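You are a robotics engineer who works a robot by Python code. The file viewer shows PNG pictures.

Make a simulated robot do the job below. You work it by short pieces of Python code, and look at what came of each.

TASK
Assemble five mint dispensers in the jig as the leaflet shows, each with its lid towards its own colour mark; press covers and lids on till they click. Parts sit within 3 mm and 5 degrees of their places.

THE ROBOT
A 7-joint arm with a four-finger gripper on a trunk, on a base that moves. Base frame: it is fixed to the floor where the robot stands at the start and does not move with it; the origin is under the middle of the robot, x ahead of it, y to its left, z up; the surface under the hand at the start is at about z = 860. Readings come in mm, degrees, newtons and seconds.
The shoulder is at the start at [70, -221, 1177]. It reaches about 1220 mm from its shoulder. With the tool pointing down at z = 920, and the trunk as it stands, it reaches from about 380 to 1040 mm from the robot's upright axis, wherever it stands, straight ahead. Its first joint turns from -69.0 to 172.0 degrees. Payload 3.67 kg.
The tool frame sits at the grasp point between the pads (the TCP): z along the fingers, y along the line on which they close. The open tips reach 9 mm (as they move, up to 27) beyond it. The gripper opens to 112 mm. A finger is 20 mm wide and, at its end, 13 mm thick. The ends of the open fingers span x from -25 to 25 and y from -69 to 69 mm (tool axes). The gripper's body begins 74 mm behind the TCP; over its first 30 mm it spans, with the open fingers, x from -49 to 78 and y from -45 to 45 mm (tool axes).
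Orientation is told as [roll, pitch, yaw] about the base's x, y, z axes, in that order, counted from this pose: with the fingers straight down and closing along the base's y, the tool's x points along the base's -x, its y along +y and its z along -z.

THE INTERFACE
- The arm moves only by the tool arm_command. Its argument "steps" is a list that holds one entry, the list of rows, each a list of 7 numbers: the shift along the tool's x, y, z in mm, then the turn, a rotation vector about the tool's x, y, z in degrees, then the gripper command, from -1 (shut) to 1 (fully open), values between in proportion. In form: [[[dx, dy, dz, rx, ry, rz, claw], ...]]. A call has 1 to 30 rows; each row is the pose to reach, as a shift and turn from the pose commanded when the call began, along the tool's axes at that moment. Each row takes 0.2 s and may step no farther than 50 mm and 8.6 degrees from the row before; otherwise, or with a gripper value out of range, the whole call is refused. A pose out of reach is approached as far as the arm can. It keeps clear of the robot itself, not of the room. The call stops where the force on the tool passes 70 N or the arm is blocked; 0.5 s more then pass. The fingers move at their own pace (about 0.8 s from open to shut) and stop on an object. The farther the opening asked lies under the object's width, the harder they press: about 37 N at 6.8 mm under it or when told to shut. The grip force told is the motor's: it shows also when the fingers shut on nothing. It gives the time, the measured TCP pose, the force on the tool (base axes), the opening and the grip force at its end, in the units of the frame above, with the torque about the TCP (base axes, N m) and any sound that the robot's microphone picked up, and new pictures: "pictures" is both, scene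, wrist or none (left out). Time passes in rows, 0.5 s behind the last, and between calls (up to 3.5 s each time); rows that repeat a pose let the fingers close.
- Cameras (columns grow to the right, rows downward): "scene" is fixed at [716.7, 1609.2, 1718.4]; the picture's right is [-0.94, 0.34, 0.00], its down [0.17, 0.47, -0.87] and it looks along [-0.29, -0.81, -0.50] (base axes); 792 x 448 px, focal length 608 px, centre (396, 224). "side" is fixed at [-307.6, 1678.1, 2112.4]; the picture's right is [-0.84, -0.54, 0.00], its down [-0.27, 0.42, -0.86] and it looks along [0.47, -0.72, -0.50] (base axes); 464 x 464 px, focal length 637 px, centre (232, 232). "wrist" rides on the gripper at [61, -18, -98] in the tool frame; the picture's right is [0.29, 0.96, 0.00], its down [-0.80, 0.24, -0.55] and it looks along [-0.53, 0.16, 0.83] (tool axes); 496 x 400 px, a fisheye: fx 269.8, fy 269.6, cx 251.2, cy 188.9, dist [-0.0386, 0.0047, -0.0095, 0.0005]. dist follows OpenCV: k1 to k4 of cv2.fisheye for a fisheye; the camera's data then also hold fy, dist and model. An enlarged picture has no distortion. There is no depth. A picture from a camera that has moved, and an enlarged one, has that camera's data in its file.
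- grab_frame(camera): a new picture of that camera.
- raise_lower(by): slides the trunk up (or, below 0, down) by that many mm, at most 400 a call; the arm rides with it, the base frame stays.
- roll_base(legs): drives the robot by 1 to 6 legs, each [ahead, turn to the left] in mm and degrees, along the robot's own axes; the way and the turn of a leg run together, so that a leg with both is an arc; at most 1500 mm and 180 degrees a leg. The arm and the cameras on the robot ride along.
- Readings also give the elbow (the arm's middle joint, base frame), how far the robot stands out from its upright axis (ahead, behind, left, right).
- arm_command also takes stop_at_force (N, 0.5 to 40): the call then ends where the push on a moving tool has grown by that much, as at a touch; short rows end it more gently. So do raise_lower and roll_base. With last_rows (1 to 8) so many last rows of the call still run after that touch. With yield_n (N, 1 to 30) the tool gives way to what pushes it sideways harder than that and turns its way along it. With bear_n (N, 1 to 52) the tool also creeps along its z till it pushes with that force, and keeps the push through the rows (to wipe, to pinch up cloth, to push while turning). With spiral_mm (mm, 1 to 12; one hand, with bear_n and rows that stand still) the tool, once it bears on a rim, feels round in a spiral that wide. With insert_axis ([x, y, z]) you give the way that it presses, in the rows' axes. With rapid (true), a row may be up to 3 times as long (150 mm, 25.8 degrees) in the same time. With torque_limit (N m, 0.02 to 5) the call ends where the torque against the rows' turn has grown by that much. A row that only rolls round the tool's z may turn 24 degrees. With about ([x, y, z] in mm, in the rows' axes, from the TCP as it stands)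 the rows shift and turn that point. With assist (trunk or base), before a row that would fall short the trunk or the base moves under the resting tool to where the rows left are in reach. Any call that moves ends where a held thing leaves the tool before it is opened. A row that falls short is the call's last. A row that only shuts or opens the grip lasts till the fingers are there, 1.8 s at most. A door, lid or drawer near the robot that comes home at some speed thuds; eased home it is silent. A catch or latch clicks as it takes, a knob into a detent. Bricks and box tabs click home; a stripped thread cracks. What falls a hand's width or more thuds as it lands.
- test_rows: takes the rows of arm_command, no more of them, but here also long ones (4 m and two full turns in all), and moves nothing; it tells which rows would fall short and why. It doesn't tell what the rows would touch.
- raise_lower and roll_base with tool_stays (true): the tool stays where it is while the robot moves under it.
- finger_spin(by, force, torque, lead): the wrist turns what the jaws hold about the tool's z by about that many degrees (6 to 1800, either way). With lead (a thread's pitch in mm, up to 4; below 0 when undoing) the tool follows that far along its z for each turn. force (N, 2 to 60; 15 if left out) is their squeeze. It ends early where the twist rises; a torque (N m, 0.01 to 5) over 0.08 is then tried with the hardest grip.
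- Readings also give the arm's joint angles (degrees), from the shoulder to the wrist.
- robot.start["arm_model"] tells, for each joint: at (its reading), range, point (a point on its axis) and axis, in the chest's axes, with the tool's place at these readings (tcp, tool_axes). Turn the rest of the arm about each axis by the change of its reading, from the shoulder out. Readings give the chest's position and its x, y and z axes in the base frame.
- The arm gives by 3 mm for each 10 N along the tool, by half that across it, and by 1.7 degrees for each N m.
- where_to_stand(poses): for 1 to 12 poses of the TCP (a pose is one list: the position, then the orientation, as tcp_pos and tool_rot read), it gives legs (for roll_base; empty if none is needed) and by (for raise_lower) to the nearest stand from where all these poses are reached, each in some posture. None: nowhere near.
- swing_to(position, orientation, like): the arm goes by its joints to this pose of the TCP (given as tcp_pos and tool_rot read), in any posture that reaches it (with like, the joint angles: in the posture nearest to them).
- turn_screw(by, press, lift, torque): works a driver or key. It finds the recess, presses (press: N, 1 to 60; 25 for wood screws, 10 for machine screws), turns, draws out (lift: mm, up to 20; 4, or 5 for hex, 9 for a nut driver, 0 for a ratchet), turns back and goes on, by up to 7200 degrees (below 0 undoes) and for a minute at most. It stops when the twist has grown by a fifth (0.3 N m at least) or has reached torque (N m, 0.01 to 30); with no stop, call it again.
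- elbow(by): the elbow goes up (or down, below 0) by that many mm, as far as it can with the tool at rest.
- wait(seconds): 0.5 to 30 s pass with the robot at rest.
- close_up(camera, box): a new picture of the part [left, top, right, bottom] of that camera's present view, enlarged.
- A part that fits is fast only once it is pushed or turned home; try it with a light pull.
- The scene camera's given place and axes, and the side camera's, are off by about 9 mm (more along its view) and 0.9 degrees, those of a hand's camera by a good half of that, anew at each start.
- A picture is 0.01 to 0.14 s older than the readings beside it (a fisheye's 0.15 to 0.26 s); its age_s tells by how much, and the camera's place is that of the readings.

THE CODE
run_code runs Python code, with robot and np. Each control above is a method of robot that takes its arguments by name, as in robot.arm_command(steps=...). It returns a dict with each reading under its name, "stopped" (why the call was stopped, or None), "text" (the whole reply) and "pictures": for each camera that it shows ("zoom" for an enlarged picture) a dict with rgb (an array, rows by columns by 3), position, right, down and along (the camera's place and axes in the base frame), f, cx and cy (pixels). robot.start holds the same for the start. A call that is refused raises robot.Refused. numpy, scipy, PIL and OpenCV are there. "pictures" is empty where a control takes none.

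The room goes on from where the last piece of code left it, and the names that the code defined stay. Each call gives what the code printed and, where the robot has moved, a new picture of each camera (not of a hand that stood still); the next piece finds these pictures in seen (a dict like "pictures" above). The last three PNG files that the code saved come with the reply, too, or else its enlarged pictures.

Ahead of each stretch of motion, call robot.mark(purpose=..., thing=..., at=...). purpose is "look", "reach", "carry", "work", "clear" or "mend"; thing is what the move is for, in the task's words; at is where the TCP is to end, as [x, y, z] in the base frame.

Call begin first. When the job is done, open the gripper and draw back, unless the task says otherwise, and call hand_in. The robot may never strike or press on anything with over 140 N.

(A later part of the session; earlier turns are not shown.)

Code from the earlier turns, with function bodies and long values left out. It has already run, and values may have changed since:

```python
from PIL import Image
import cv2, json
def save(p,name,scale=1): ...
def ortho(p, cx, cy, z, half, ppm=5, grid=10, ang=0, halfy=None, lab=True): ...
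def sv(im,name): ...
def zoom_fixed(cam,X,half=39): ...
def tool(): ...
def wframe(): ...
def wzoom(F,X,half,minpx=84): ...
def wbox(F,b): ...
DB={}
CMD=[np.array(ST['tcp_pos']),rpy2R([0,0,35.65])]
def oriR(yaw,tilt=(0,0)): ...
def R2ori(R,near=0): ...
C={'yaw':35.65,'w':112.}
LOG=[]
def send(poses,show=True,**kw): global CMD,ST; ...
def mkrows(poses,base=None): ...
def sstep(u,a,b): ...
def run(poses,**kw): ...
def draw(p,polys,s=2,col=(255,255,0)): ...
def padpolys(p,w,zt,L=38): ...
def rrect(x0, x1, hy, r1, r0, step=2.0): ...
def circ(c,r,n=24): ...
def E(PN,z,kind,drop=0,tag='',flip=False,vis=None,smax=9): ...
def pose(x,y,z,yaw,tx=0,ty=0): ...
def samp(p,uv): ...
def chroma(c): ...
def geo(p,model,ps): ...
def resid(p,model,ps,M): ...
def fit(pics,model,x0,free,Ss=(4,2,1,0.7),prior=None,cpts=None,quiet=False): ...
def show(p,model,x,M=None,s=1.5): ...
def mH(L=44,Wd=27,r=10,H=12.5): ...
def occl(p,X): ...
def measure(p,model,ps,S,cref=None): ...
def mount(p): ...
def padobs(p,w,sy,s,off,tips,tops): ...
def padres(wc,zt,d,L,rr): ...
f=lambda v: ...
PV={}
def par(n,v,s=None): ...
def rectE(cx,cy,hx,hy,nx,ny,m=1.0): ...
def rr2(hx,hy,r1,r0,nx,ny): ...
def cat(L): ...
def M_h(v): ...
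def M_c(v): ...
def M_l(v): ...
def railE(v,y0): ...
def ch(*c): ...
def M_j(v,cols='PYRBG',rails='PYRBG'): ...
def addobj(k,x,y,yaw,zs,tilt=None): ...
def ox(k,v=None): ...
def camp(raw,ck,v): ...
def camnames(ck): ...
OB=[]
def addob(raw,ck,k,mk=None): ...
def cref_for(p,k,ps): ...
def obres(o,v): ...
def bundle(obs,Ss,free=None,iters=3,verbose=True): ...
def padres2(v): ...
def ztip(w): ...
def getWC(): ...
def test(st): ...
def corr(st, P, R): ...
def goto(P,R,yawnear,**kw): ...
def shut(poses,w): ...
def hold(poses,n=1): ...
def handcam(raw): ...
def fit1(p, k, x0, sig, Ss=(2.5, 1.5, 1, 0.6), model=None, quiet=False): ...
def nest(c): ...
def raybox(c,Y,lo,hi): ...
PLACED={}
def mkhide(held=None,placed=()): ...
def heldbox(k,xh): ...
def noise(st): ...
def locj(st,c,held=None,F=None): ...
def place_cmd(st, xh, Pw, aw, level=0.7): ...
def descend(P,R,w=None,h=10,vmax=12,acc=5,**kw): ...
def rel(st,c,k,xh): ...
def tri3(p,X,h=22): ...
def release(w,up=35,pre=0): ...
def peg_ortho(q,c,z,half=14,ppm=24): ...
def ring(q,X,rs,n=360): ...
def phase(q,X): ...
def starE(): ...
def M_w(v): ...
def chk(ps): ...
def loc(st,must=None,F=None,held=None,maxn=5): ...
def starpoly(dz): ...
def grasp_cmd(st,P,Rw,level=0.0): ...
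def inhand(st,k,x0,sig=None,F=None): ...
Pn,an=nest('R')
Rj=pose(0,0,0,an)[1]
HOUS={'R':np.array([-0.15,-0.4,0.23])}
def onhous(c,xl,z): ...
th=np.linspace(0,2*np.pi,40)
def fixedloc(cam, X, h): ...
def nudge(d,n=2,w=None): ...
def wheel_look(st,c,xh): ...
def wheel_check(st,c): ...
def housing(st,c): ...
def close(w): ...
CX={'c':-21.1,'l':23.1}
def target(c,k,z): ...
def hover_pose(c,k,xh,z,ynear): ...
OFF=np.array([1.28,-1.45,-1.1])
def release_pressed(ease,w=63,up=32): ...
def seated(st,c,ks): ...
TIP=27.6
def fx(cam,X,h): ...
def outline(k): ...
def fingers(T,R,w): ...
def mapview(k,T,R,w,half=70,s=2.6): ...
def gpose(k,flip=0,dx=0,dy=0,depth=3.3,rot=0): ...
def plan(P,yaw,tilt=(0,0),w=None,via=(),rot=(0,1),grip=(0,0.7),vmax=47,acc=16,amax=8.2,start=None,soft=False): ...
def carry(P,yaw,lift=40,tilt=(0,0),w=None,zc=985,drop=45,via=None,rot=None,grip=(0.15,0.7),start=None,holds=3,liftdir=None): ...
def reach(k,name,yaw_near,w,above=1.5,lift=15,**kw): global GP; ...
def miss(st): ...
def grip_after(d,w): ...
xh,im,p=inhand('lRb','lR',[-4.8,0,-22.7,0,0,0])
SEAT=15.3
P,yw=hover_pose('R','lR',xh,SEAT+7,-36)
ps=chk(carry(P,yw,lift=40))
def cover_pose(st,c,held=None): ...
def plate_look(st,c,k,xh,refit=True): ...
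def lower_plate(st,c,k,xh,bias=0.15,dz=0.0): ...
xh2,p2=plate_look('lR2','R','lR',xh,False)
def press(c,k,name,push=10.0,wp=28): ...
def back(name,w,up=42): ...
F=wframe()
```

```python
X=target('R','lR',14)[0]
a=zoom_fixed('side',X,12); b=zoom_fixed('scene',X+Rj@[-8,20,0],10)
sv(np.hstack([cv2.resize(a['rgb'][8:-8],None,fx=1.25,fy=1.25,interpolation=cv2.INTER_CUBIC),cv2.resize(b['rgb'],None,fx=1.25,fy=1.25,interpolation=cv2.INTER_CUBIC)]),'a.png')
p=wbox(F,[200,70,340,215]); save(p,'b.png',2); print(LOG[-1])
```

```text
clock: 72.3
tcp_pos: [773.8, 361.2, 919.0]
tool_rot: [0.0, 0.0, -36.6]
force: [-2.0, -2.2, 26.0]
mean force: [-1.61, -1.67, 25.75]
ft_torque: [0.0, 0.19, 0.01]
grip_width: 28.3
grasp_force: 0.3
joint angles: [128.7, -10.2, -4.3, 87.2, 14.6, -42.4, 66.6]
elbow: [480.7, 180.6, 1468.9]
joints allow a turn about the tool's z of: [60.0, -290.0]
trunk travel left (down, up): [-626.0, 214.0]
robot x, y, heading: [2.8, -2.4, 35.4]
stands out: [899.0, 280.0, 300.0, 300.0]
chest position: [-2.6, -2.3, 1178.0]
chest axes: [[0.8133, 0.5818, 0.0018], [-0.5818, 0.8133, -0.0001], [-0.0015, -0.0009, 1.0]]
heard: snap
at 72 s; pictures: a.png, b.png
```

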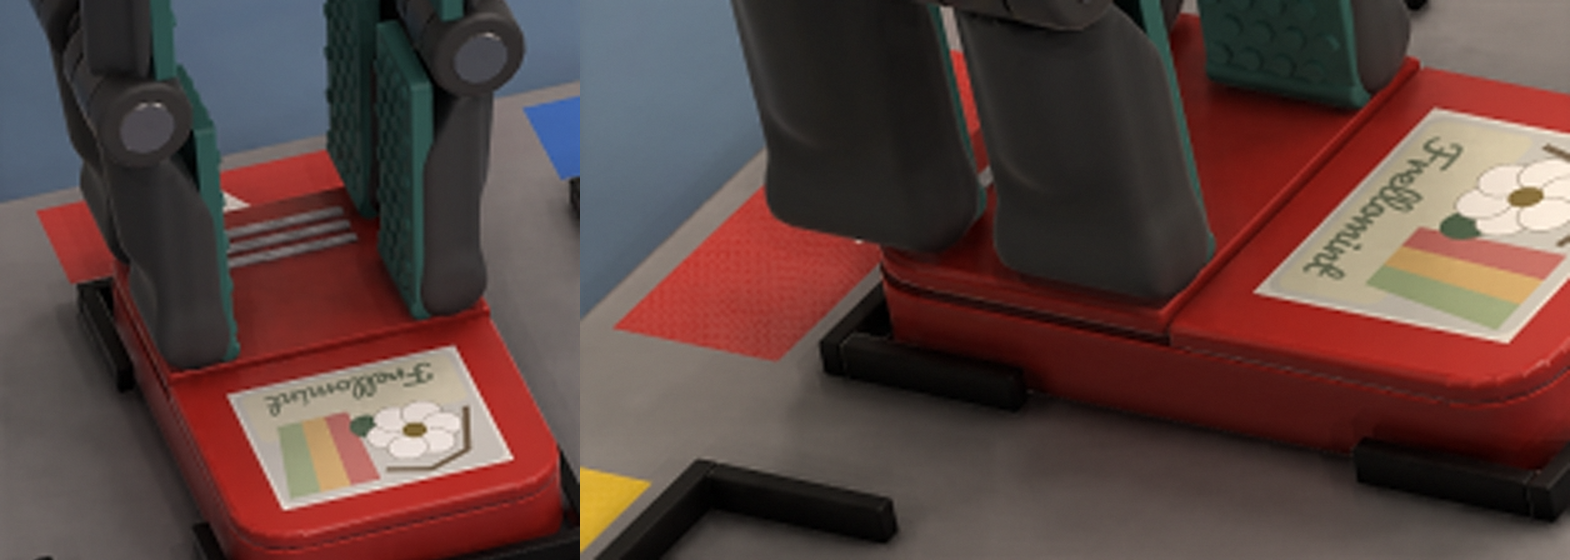

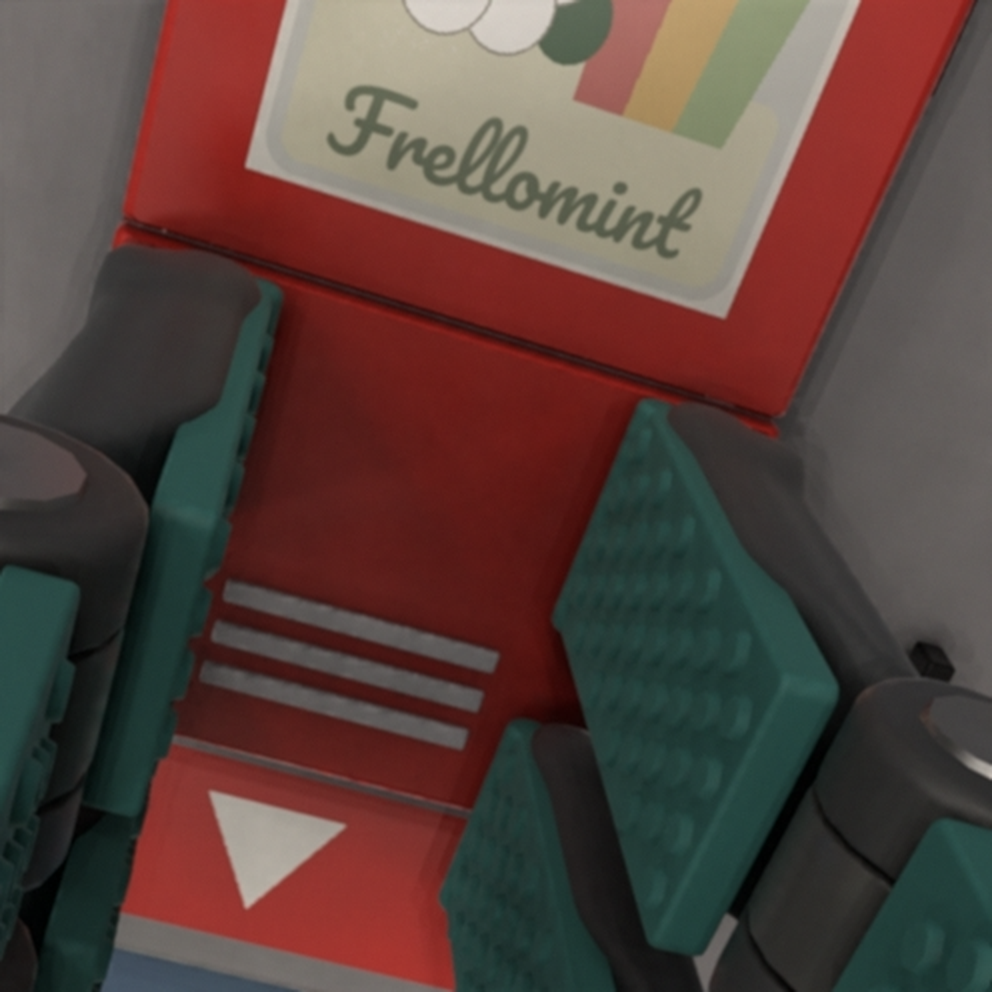

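```python
P,R,yw=CMD[0].copy(),CMD[1],C['yaw']
run([(P+[0,0,-z],R,28,yw) for z in(2,4,4.5,4.5,4.5,4.5)])
F=wframe(); locj('lR4','R',None,F); print('tcp above jig',test('lR4')[0][2]-Pn[2])
def gapview(c,k):
    X=target(c,k,14)[0]; a=zoom_fixed('side',X,12); b=zoom_fixed('scene',target(c,'l',14)[0]+Rj@[-18,15,0],12)
    return np.hstack([cv2.resize(a['rgb'][8:-8],None,fx=1.25,fy=1.25,interpolation=cv2.INTER_CUBIC),cv2.resize(b['rgb'],None,fx=1.25,fy=1.25,interpolation=cv2.INTER_CUBIC)])
sv(gapview('R','l'),'a.png')
```

```text
t 73.6 n 6 tcp [773.8, 361.1, 918.9] [0.3, 0.0, -36.6] cmd-meas [  1.11  -1.93 -17.41] F [-1.4, 0.3, 34.0] T [0.04, 0.22, -0.03] w 29.0 0.8 q [129 -10  -4  87  15 -42  66] | mean force: [-2.05, 0.27, 33.22] joints allow a turn about the tool's z of: [60.0, -290.0]
[('lR4', 'j', 281, 0.26), ('lR4', 'j', 167, 0.19)]
  T [774.27 361.01 917.82] [  0.38   0.04 -36.63] cmd-T [  0.64  -1.83 -16.33] read-T [-0.47  0.09  1.08] noise [-0.45 -0.3   0.34 -0.09  0.01  0.06]
tcp above jig 43.47833568088424
at 74 s; pictures: scene, wrist, side, a.png
```

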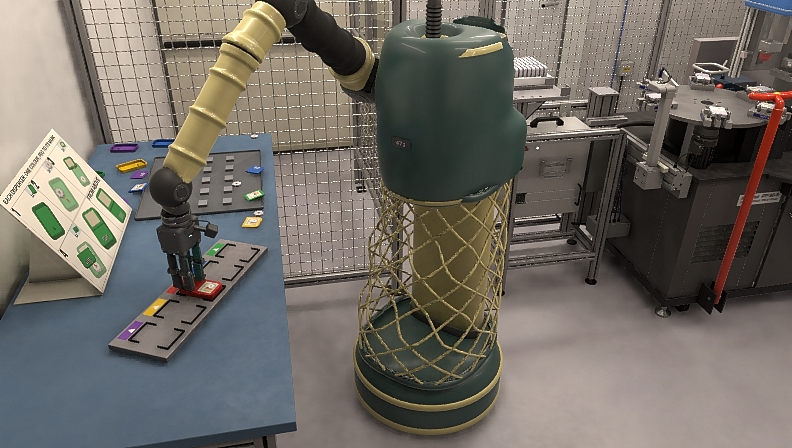

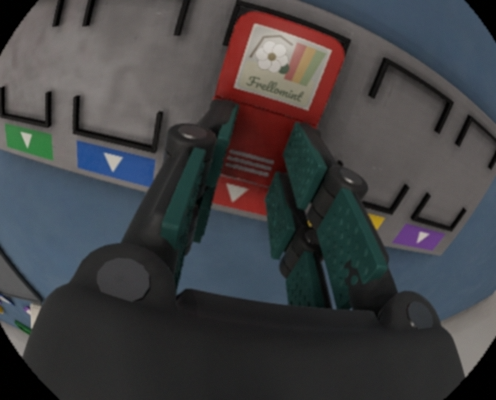

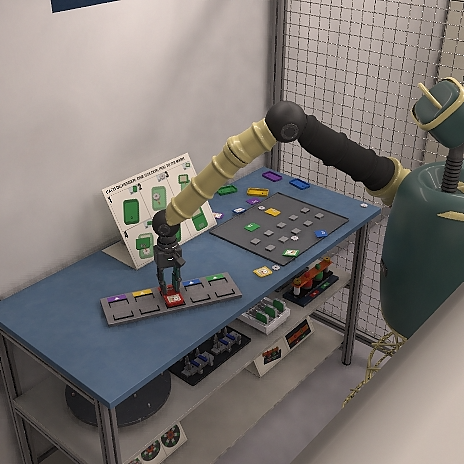

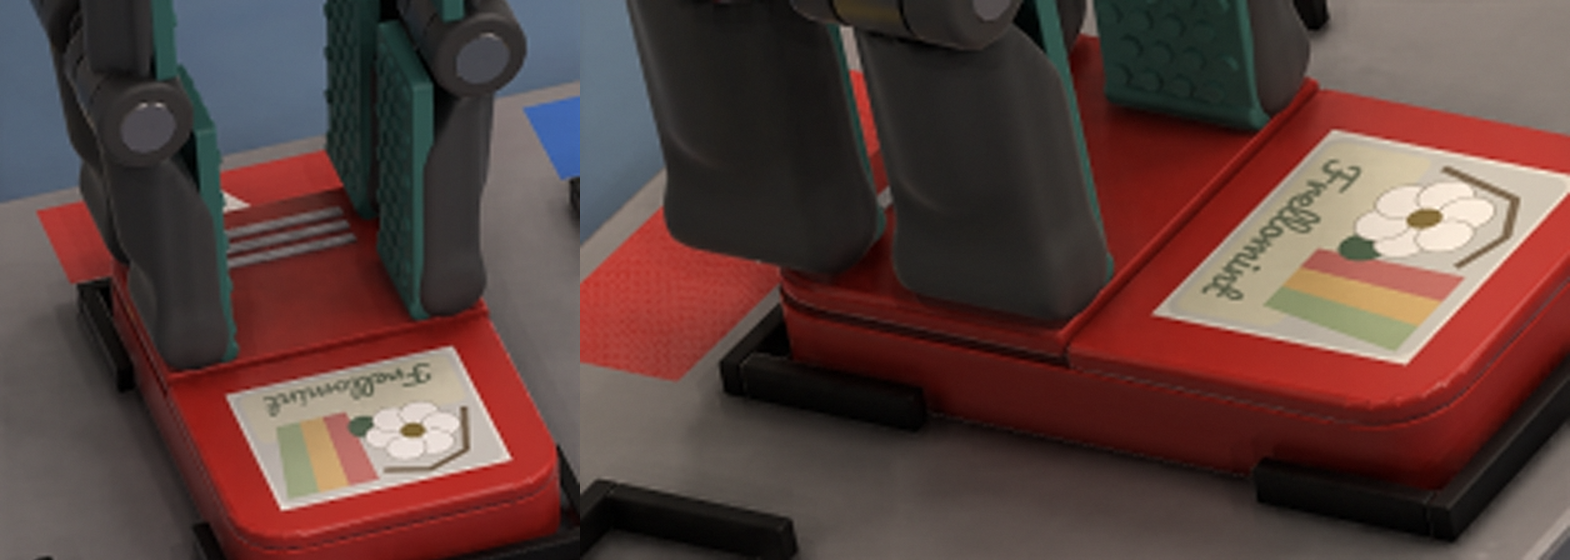

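```python
import glob
fs=sorted(glob.glob('*_zoom.png')); print(len(fs),fs[-3:]); print(Image.open(fs[-1]).info)
def loadz(f):
    im=Image.open(f); d={}
    for v in im.info.values():
        try: d=json.loads(v); break
        except Exception: pass
    d={k:(np.array(v) if isinstance(v,list) else v) for k,v in d.items()}; d['rgb']=np.array(im.convert('RGB')); return d
for f in fs[-150:]:
    d=loadz(f)
    if 'position' in d and d['position'][2]>1500: print(f[:3],'side' if d['position'][0]<0 else 'scene',int(d['f']),end='; ')
```

```text
0 []
Traceback (most recent call last):
  File "code59", line 3, in <module>
    fs=sorted(glob.glob('*_zoom.png')); print(len(fs),fs[-3:]); print(Image.open(fs[-1]).info)
                                                                                 ~~^^^^
IndexError: list index out of range
at 74 s; pictures: none, as the robot has not moved
```

```python
pa=[o for o in OB if o['ck']=='wR4'][1]['raw']; pa={k:v for k,v in pa.items() if k!='hide'}
pics=[camp(pa,'wR4',PV),camp(DB['cR2']['held'],'cR2',PV)]
pics[1]['hide']=mkhide(heldbox('cR',[1.4,0,-21.4]))
m=[M_w(PV)[0],dict(M_w(PV)[1],vis='away')]
x,M=fit1(pics,'w1',[768.7,366.16,883.4,8.13,0,0],[1,1,2,3,2,2],model=m,Ss=(1.5,1,.7)); print(Rj.T@(x[:3]-Pn))
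ims=[ortho(p_,*x[:2],x[2],20,14,2,ang=an) for p_ in pics]
q=camp(DB['nR4']['sd'],'side',PV)
sv(np.hstack(ims),'a.png')
Hc=Pn+Rj@[-0.81,-0.33,0]; inner=rr2(41,24,7,7,2,2)[0]; inner=inner[np.argsort(np.arctan2(inner[:,1],inner[:,0]))]; inner=np.r_[inner,inner[:1]]
polys=[Hc+np.c_[inner,np.full(len(inner),z)]@Rj.T for z in(12,3)]+[Hc+np.c_[21+r*np.cos(th),r*np.sin(th),0*th+z]@Rj.T for r,z in((1.4,9),(2.9,3))]
sv(draw(q,polys,2.2),'b.png')
```

```text
w1 [768.22 366.19 882.82   7.92  -0.16  -0.24] sd [0.05 0.04 0.07 0.36 0.48 0.42] n [49, 51] med [0.16, 0.12]
[20.3   0.75  8.48]
at 74 s; pictures: a.png, b.png
```

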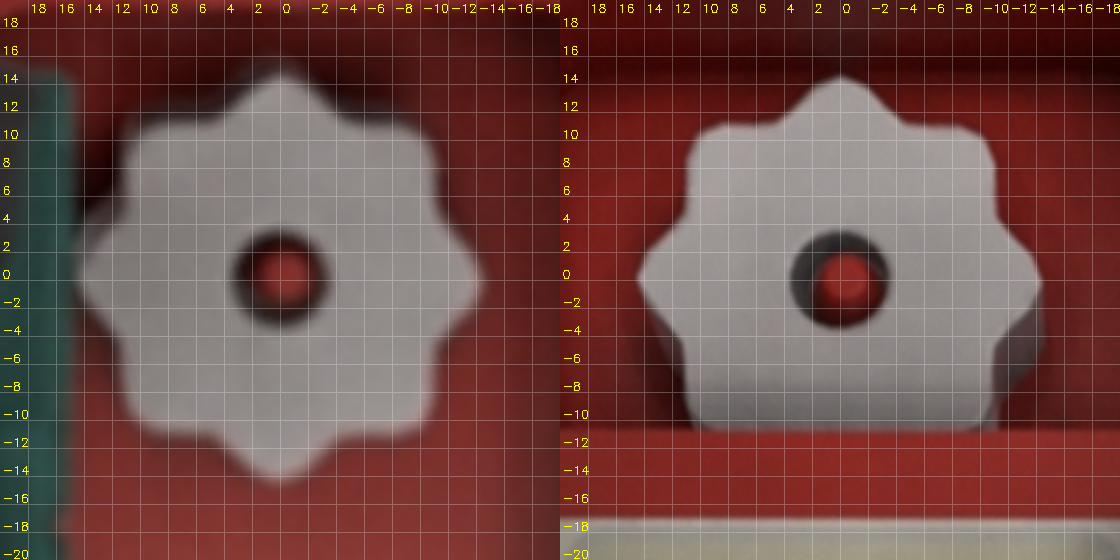

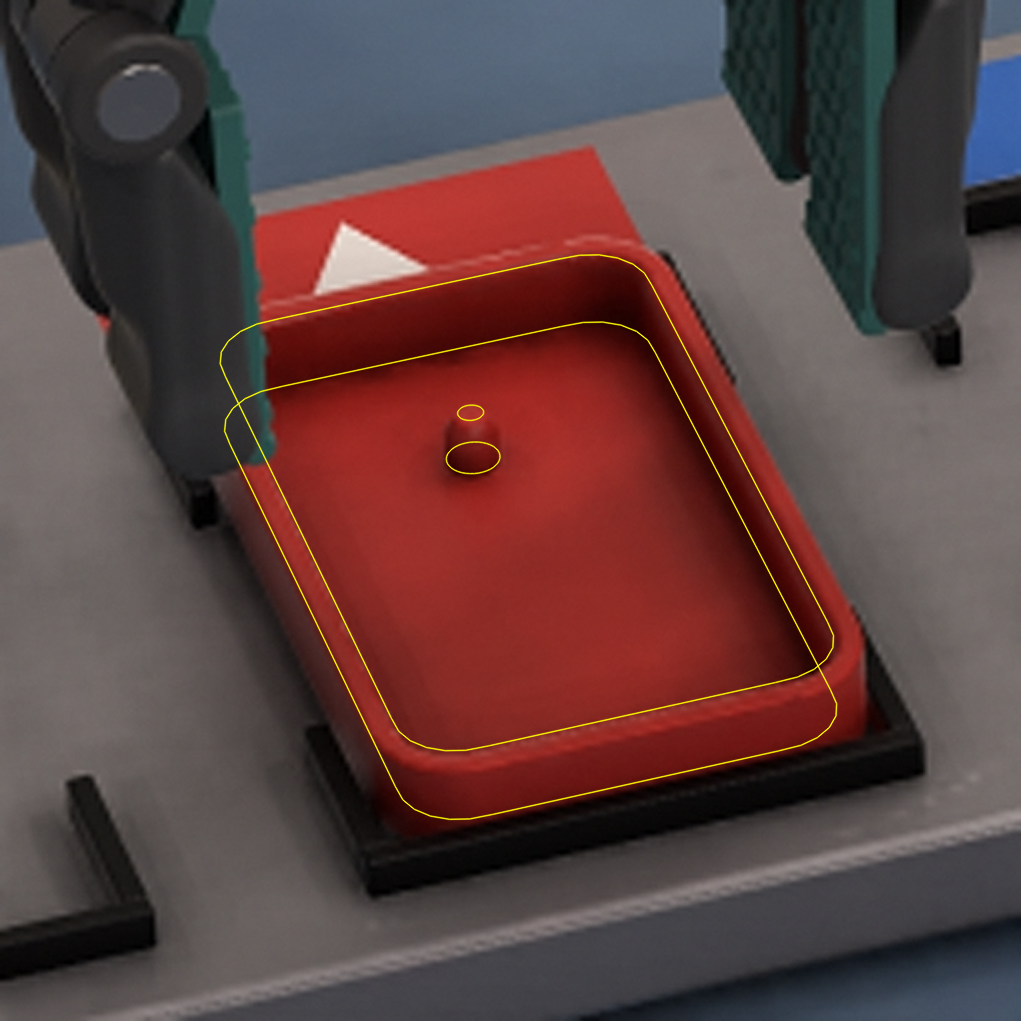

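```python
Pt,a=target('R','lR',16.2); Pt=Pt+pose(0,0,0,a)[1]@[4.6,0,0]; R,yw=CMD[1],C['yaw']; P0_=CMD[0].copy()
up=Pt+[0,0,TIP+4]+OFF
robot.mark(purpose='work',thing='red lid',at=list(map(float,Pt+[0,0,23.2])))
run([(P0_+(up-P0_)*f,R,28,yw) for f in(.3,.7,1,1)]+[(up,R,61,yw)])
sv(gapview('R','l'),'a.png')
F=wframe(); locj('lR5','R',None,F); h,im=cover_pose('lR5','R'); HOUS['R']=h
def lid_pose(st,c,z=16):
    Pn,an=nest(c); Rj=pose(0,0,0,an)[1]; Pt,a=target(c,'l',z); p=wzoom(DB[st]['F'],Pt,36); q=camp(p,st,PV); m=M_l(PV)[1:]
    x,M=fit1(q,'l'+c,[*Pt,a,0,0],[1,1,1,1,.3,.3],model=m); print('  lid in nest',Rj.T@(x[:3]-Pn)); return x,q
x,q=lid_pose('lR5','R'); save(wbox(F,[190,20,350,215]),'b.png',2)
```

```text
t 74.9 n 5 tcp [773.8, 360.3, 922.5] [-0.1, 0.0, -36.6] cmd-meas [ 1.27 -1.25 -1.46] F [-0.6, 0.2, -0.8] T [-0.03, -0.01, 0.02] w 61.2 0.1 q [129 -10  -4  88  15 -43  66] | mean force: [-0.13, 0.02, 0.01] joints allow a turn about the tool's z of: [60.0, -290.0]
[('lR5', 'j', 249, 0.24), ('lR5', 'j', 131, 0.19)]
  T [774.51 360.16 921.76] [ -0.05  -0.07 -36.67] cmd-T [ 0.56 -1.11 -0.71] read-T [-0.71  0.14  0.74] noise [ 0.28  0.09 -0.11  0.01 -0.05  0.03]
   cR [734.99 390.06 889.57 143.31  -0.01   0.01] sd [0.03 0.03 0.13 0.11 0.19 0.19] n [52] med [0.02]
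  housing by cover [ 0.5   0.08 -0.16]
   lR [770.18 363.61 890.32 -36.6   -0.06  -0.05] sd [0.21 0.1  0.45 0.22 0.29 0.29] n [48] med [0.22]
  lid in nest [23.41 -0.16 15.97]
at 75 s; pictures: scene, wrist, side, a.png, b.png
```

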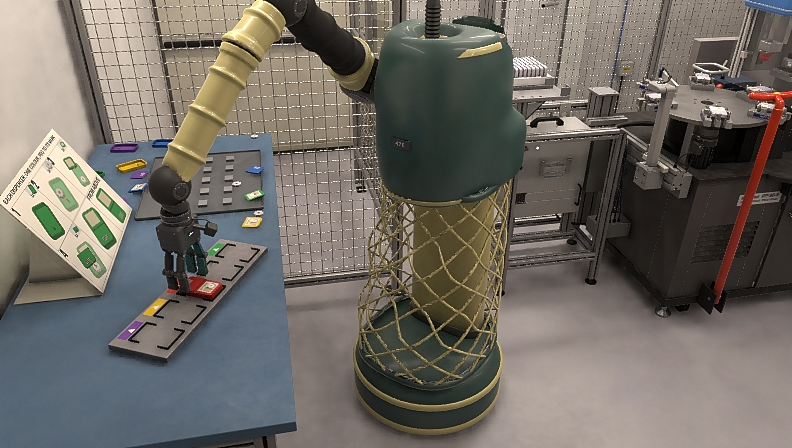

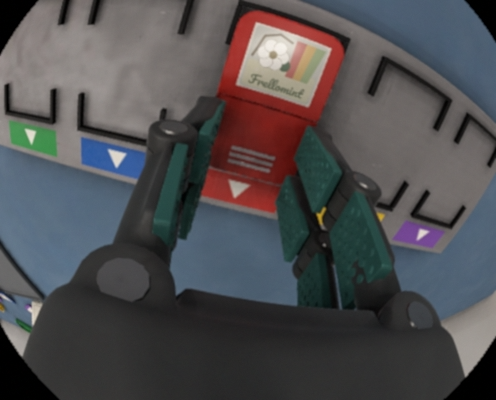

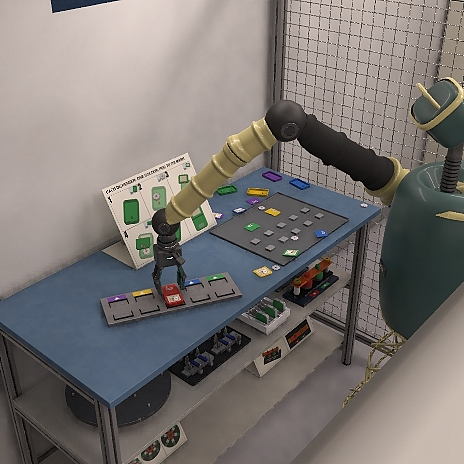

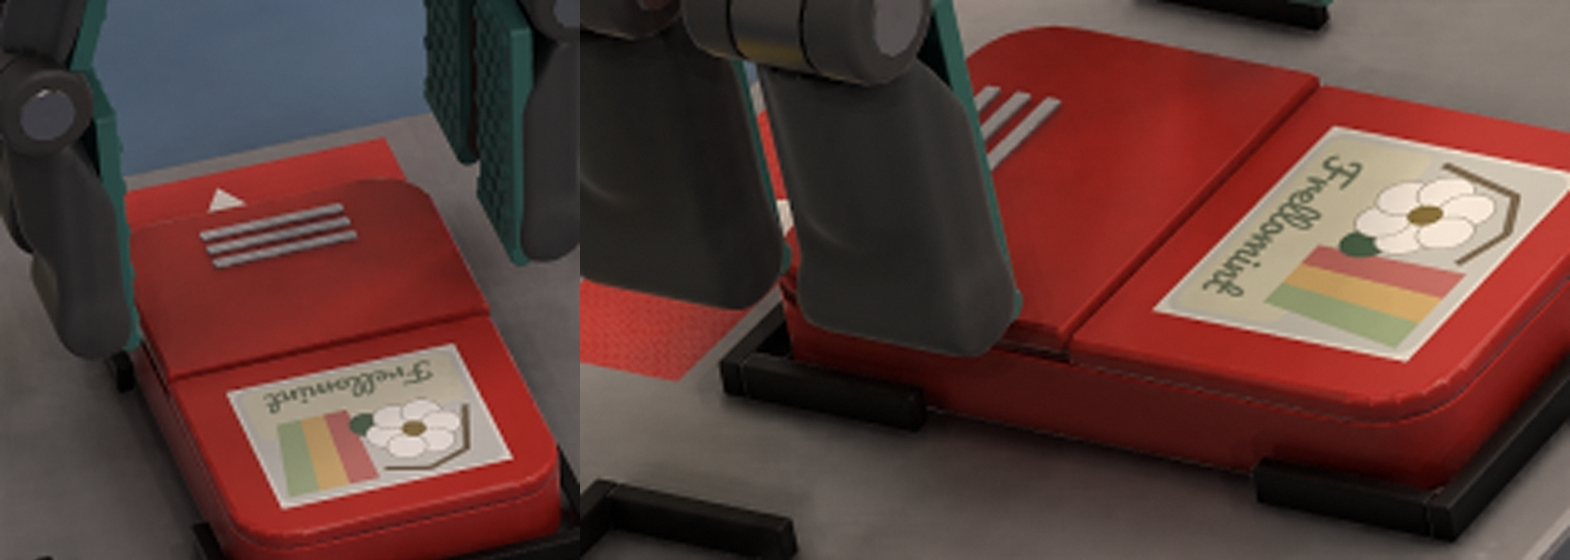

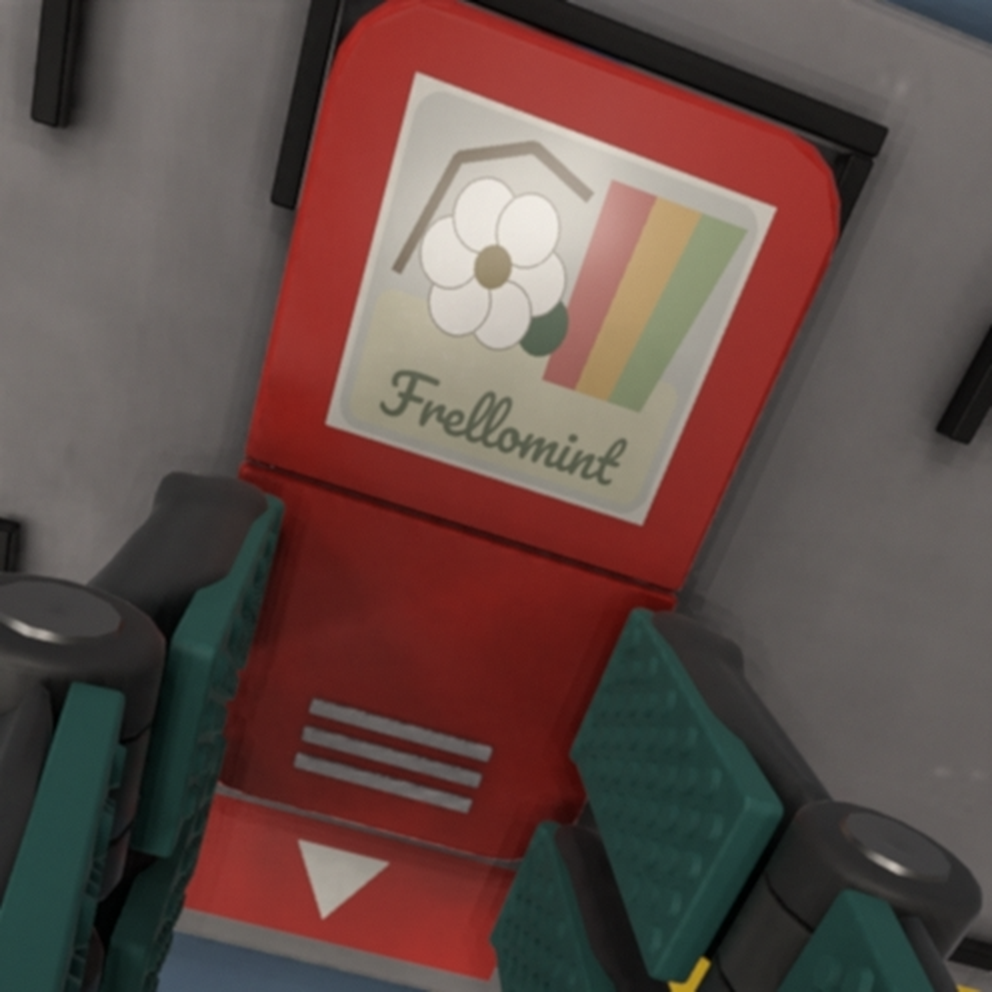

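```python
T,Rt=test('lR5'); Pg=Pn+Rj@[23.4+4.7,-0.1,16.0-2.5+25.7]; P=CMD[0]+Pg-T; P[:2]=P[:2]*.5+.5*(Pg+OFF)[:2]; R,yw=CMD[1],C['yaw']; P0_=CMD[0].copy(); print(P-P0_)
run([((P0_+P)/2,R,61,yw),(P+[0,0,1],R,61,yw),(P,R,61,yw),(P,R,61,yw),(P,R,51,yw),(P+[0,0,1.2],R,51,yw),(P+[0,0,2.8],R,51,yw),(P+[0,0,2.8],R,51,yw),(P+[0,0,2.8],R,51,yw),(P+[0,0,2.8],R,51,yw)])
sv(gapview('R','l'),'a.png')
F=wframe(); locj('lR6','R',None,F); x,q=lid_pose('lR6','R',18)
Pt,a=target('R','c',16); x,M=fit1(camp(wzoom(F,Pt,36),'lR6',PV),'cR',[*Pt,a,0,0],[1.5,1.5,3,1.5,3,3],model=M_c(PV)[1:]); print('cover z',x[2]-Pn[2])
```

```text
[-0.17  0.54 -8.21]
t 77.2 n 10 tcp [775.1, 361.0, 916.3] [-0.2, 0.1, -36.6] cmd-meas [-0.2  -1.41 -0.67] F [-0.4, 0.6, -0.6] T [0.03, 0.02, 0.03] w 54.0 14.6 q [129 -10  -4  87  15 -42  66] | mean force: [-0.98, 0.47, -0.4] joints allow a turn about the tool's z of: [60.0, -290.0]
[('lR6', 'j', 249, 0.26), ('lR6', 'j', 138, 0.2)]
  T [774.02 361.32 915.25] [ -0.02   0.07 -36.62] cmd-T [ 0.88 -1.73  0.38] read-T [ 1.08 -0.32  1.05] noise [-0.56  0.22  0.33 -0.05 -0.    0.  ]
   lR [770.55 363.82 893.09 -36.63  -0.08  -0.09] sd [0.22 0.1  0.43 0.23 0.29 0.29] n [48] med [0.27]
  lid in nest [23.58  0.22 18.75]
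   cR [735.25 390.25 892.53 143.32  -0.07   0.03] sd [0.03 0.04 0.2  0.11 0.57 0.86] n [52] med [0.01]
cover z 18.1872868089456
at 77 s; pictures: scene, wrist, side, a.png
```

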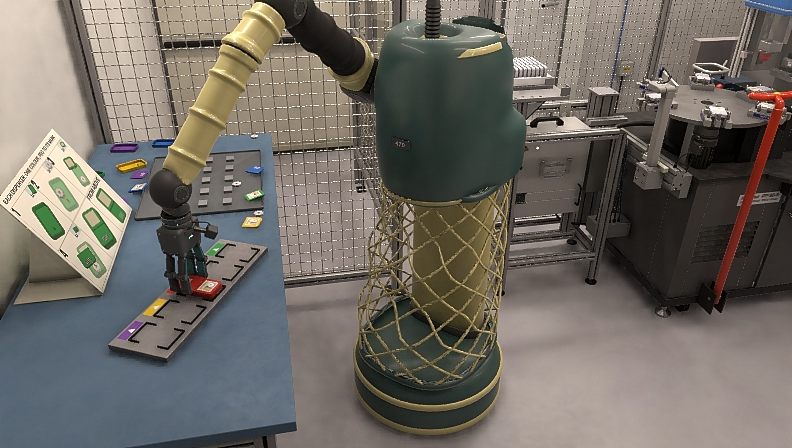

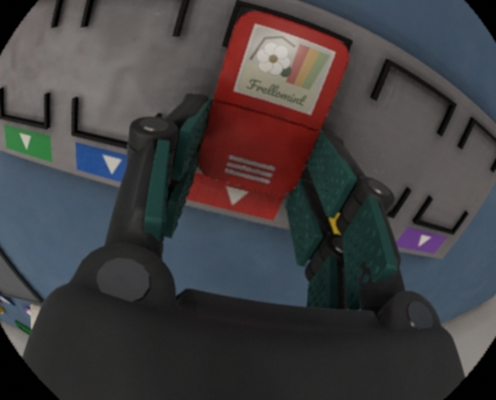

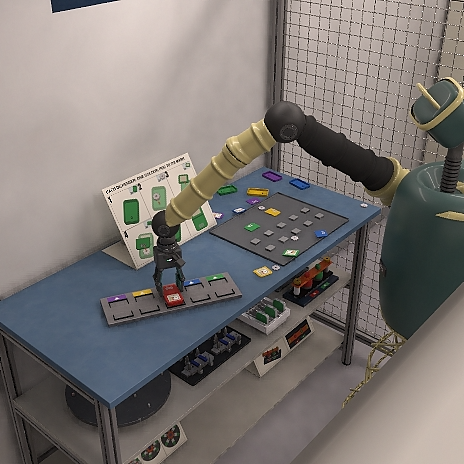

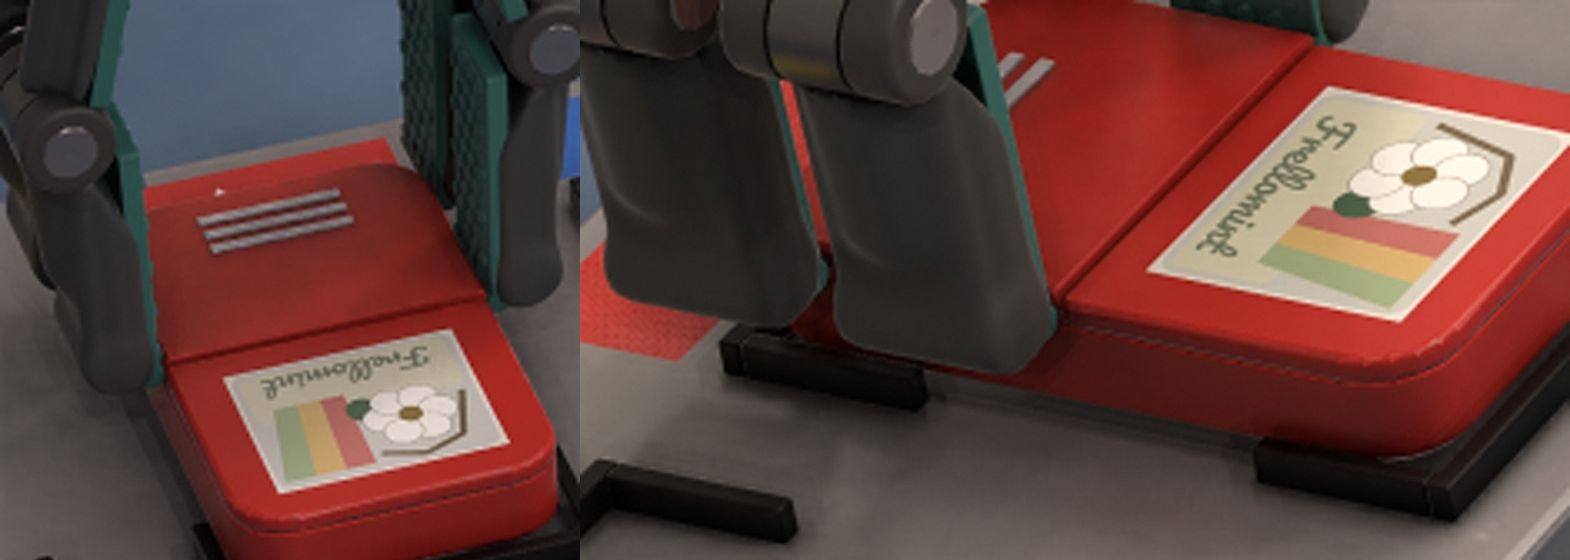

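```python
P=CMD[0].copy()-[0,0,2.8]; R,yw=CMD[1],C['yaw']; Q=P+[0,0,1.9]
run([(P+[0,0,1],R,51,yw),(P,R,51,yw),(P,R,51,yw),(P,R,59,yw),(Q,R,59,yw),(Q,R,59,yw),(Q,R,59,yw),(Q,R,51,yw),(Q+[0,0,1.2],R,51,yw)]+[(Q+[0,0,2.6],R,51,yw)]*4)
sv(gapview('R','l'),'a.png')
F=wframe(); locj('lR7','R',None,F); x,q=lid_pose('lR7','R',18); print('tcp - lid top',test('lR7')[0][2]-x[2])
Pt,a=target('R','c',17); x,M=fit1(camp(wzoom(F,Pt,36),'lR7',PV),'cR',[*Pt,a,0,0],[1.5,1.5,3,1.5,3,3],model=M_c(PV)[1:]); print('cover z',x[2]-Pn[2])
```

```text
t 80.3 n 13 tcp [773.9, 359.6, 918.5] [-0.2, 0.1, -36.7] cmd-meas [ 1.   -0.01 -1.17] F [-1.0, 0.1, -1.1] T [-0.01, 0.04, 0.0] w 54.0 14.2 q [129 -10  -4  88  15 -43  66] | mean force: [-0.67, 0.7, -0.47] joints allow a turn about the tool's z of: [60.0, -290.0]
[('lR7', 'j', 258, 0.27), ('lR7', 'j', 141, 0.2)]
  T [773.9  360.62 917.38] [ -0.1    0.15 -36.6 ] cmd-T [ 1.   -1.03 -0.05] read-T [ 0.   -1.02  1.12] noise [-0.6   0.82 -0.24 -0.02 -0.01  0.03]
   lR [770.07 363.31 892.52 -36.75  -0.07  -0.06] sd [0.22 0.1  0.44 0.23 0.29 0.29] n [48] med [0.25]
  lid in nest [23.5  -0.47 18.17]
tcp - lid top 24.86116079159831
   cR [734.84 389.79 891.91 143.26   0.05  -0.02] sd [0.03 0.04 0.2  0.11 0.59 0.89] n [52] med [0.01]
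cover z 17.566254966685506
at 80 s; pictures: scene, wrist, side, a.png
```

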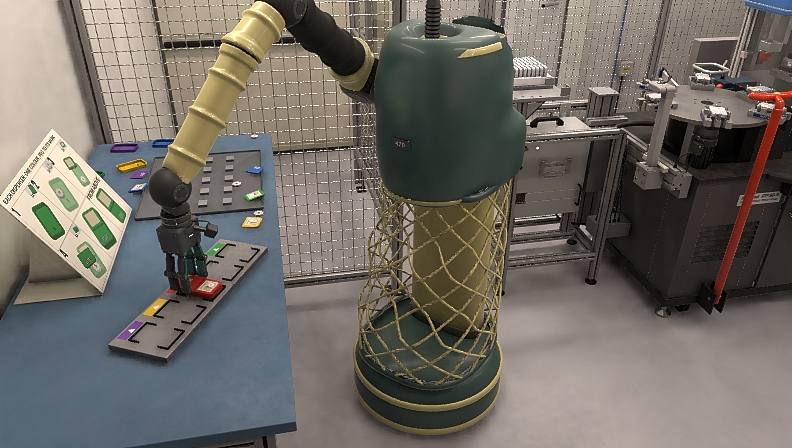

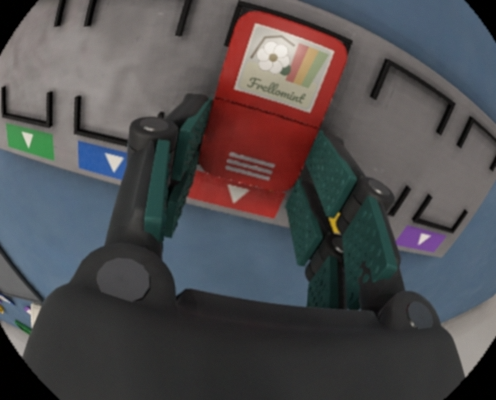

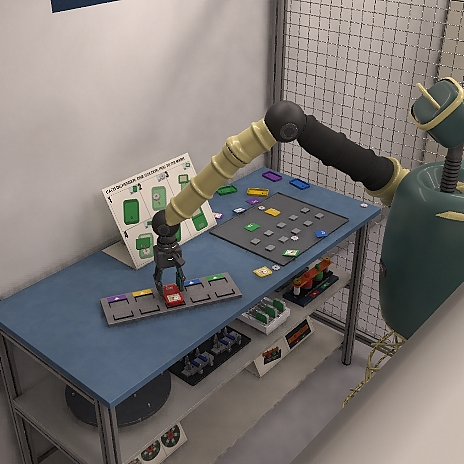

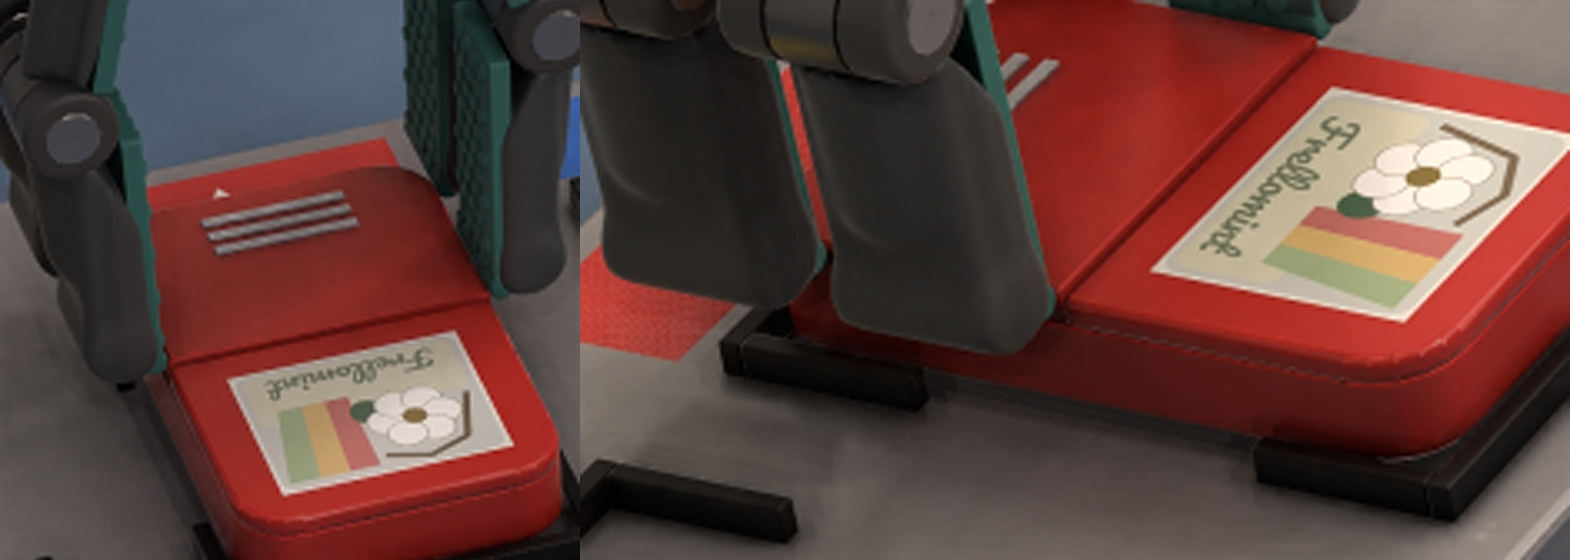

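```python
P=CMD[0].copy()-[0,0,2.9]; R,yw=CMD[1],C['yaw']
robot.mark(purpose='clear',thing='red dispenser',at=list(map(float,P+[0,0,32])))
ps=[(P+[0,0,1],R,51,yw),(P,R,51,yw),(P,R,51,yw),(P,R,64,yw)]
run(ps+plan(P+[0,0,32],yw,(0,0),66,start=ps[-1],vmax=20,acc=8,soft=True))
F=wframe(); locj('lR8','R',None,F); h,im=cover_pose('lR8','R'); sv(gapview('R','l'),'a.png'); PLACED['R']=17
reach('hY','yellow housing',20,66,above=1.5,depth=5.0)
d,p=miss('hYa'); sv(tri3(p,ox('hY')[:3],20),'b.png')
```

```text
t 82.6 n 9 tcp [773.8, 360.1, 946.5] [-0.2, 0.0, -36.5] cmd-meas [ 1.1  -0.51 -0.07] F [-0.2, 0.8, 0.0] T [-0.01, 0.0, 0.0] w 65.4 0.1 q [131 -10  -4  88  14 -44  66] | joints allow a turn about the tool's z of: [50.0, -290.0]
[('lR8', 'j', 275, 0.24), ('lR8', 'j', 164, 0.17)]
  T [774.95 360.02 945.69] [  0.02  -0.11 -36.59] cmd-T [-0.05 -0.43  0.74] read-T [-1.15  0.08  0.81] noise [ 0.27  0.81 -1.14  0.01 -0.    0.05]
   cR [734.89 389.96 889.51 143.28  -0.01   0.01] sd [0.03 0.03 0.15 0.11 0.19 0.2 ] n [52] med [0.05]
  housing by cover [ 0.47 -0.07 -0.19]
grasp [ 914.77 -437.89  890.88] 22.91706772138943 [0. 0.]
t 88.8 n 26 tcp [915.7, -439.7, 891.2] [0.1, 0.2, 22.9] cmd-meas [0.35 0.36 0.08] F [0.0, 0.0, -0.5] T [-0.01, 0.01, -0.02] w 65.4 0.2 q [154  51 -38  86 -25 -43 -28] | mean force: [-0.09, -0.04, -0.01] joints allow a turn about the tool's z of: [260.0, -160.0]
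[('hYa', 'hY', 96, 0.28), ('hYa', 'wt', 80, 0.32), ('hYa', 'cB', 72, 0.51)]
  T [ 915.82 -439.28  891.83] [ 0.32  0.1  23.08] cmd-T [ 0.23 -0.06 -0.56] read-T [-0.12 -0.42 -0.63] noise [ 0.14 -0.49  0.24  0.02  0.05  0.26] sd [0.13 0.1  0.12]
  miss (hand axes) [-0.46  1.7  -0.96] rot [-0.32 -0.1  -0.08]
   hY [ 914.59 -437.96  870.28 -156.91    0.09   -0.1 ] sd [0.06 0.05 0.17 0.1  0.4  0.22] n [96] med [0.05]
  free fit - map [-0.14 -0.06  0.11  0.09  0.09 -0.1 ]
at 89 s; pictures: scene, wrist, side, a.png, b.png
```

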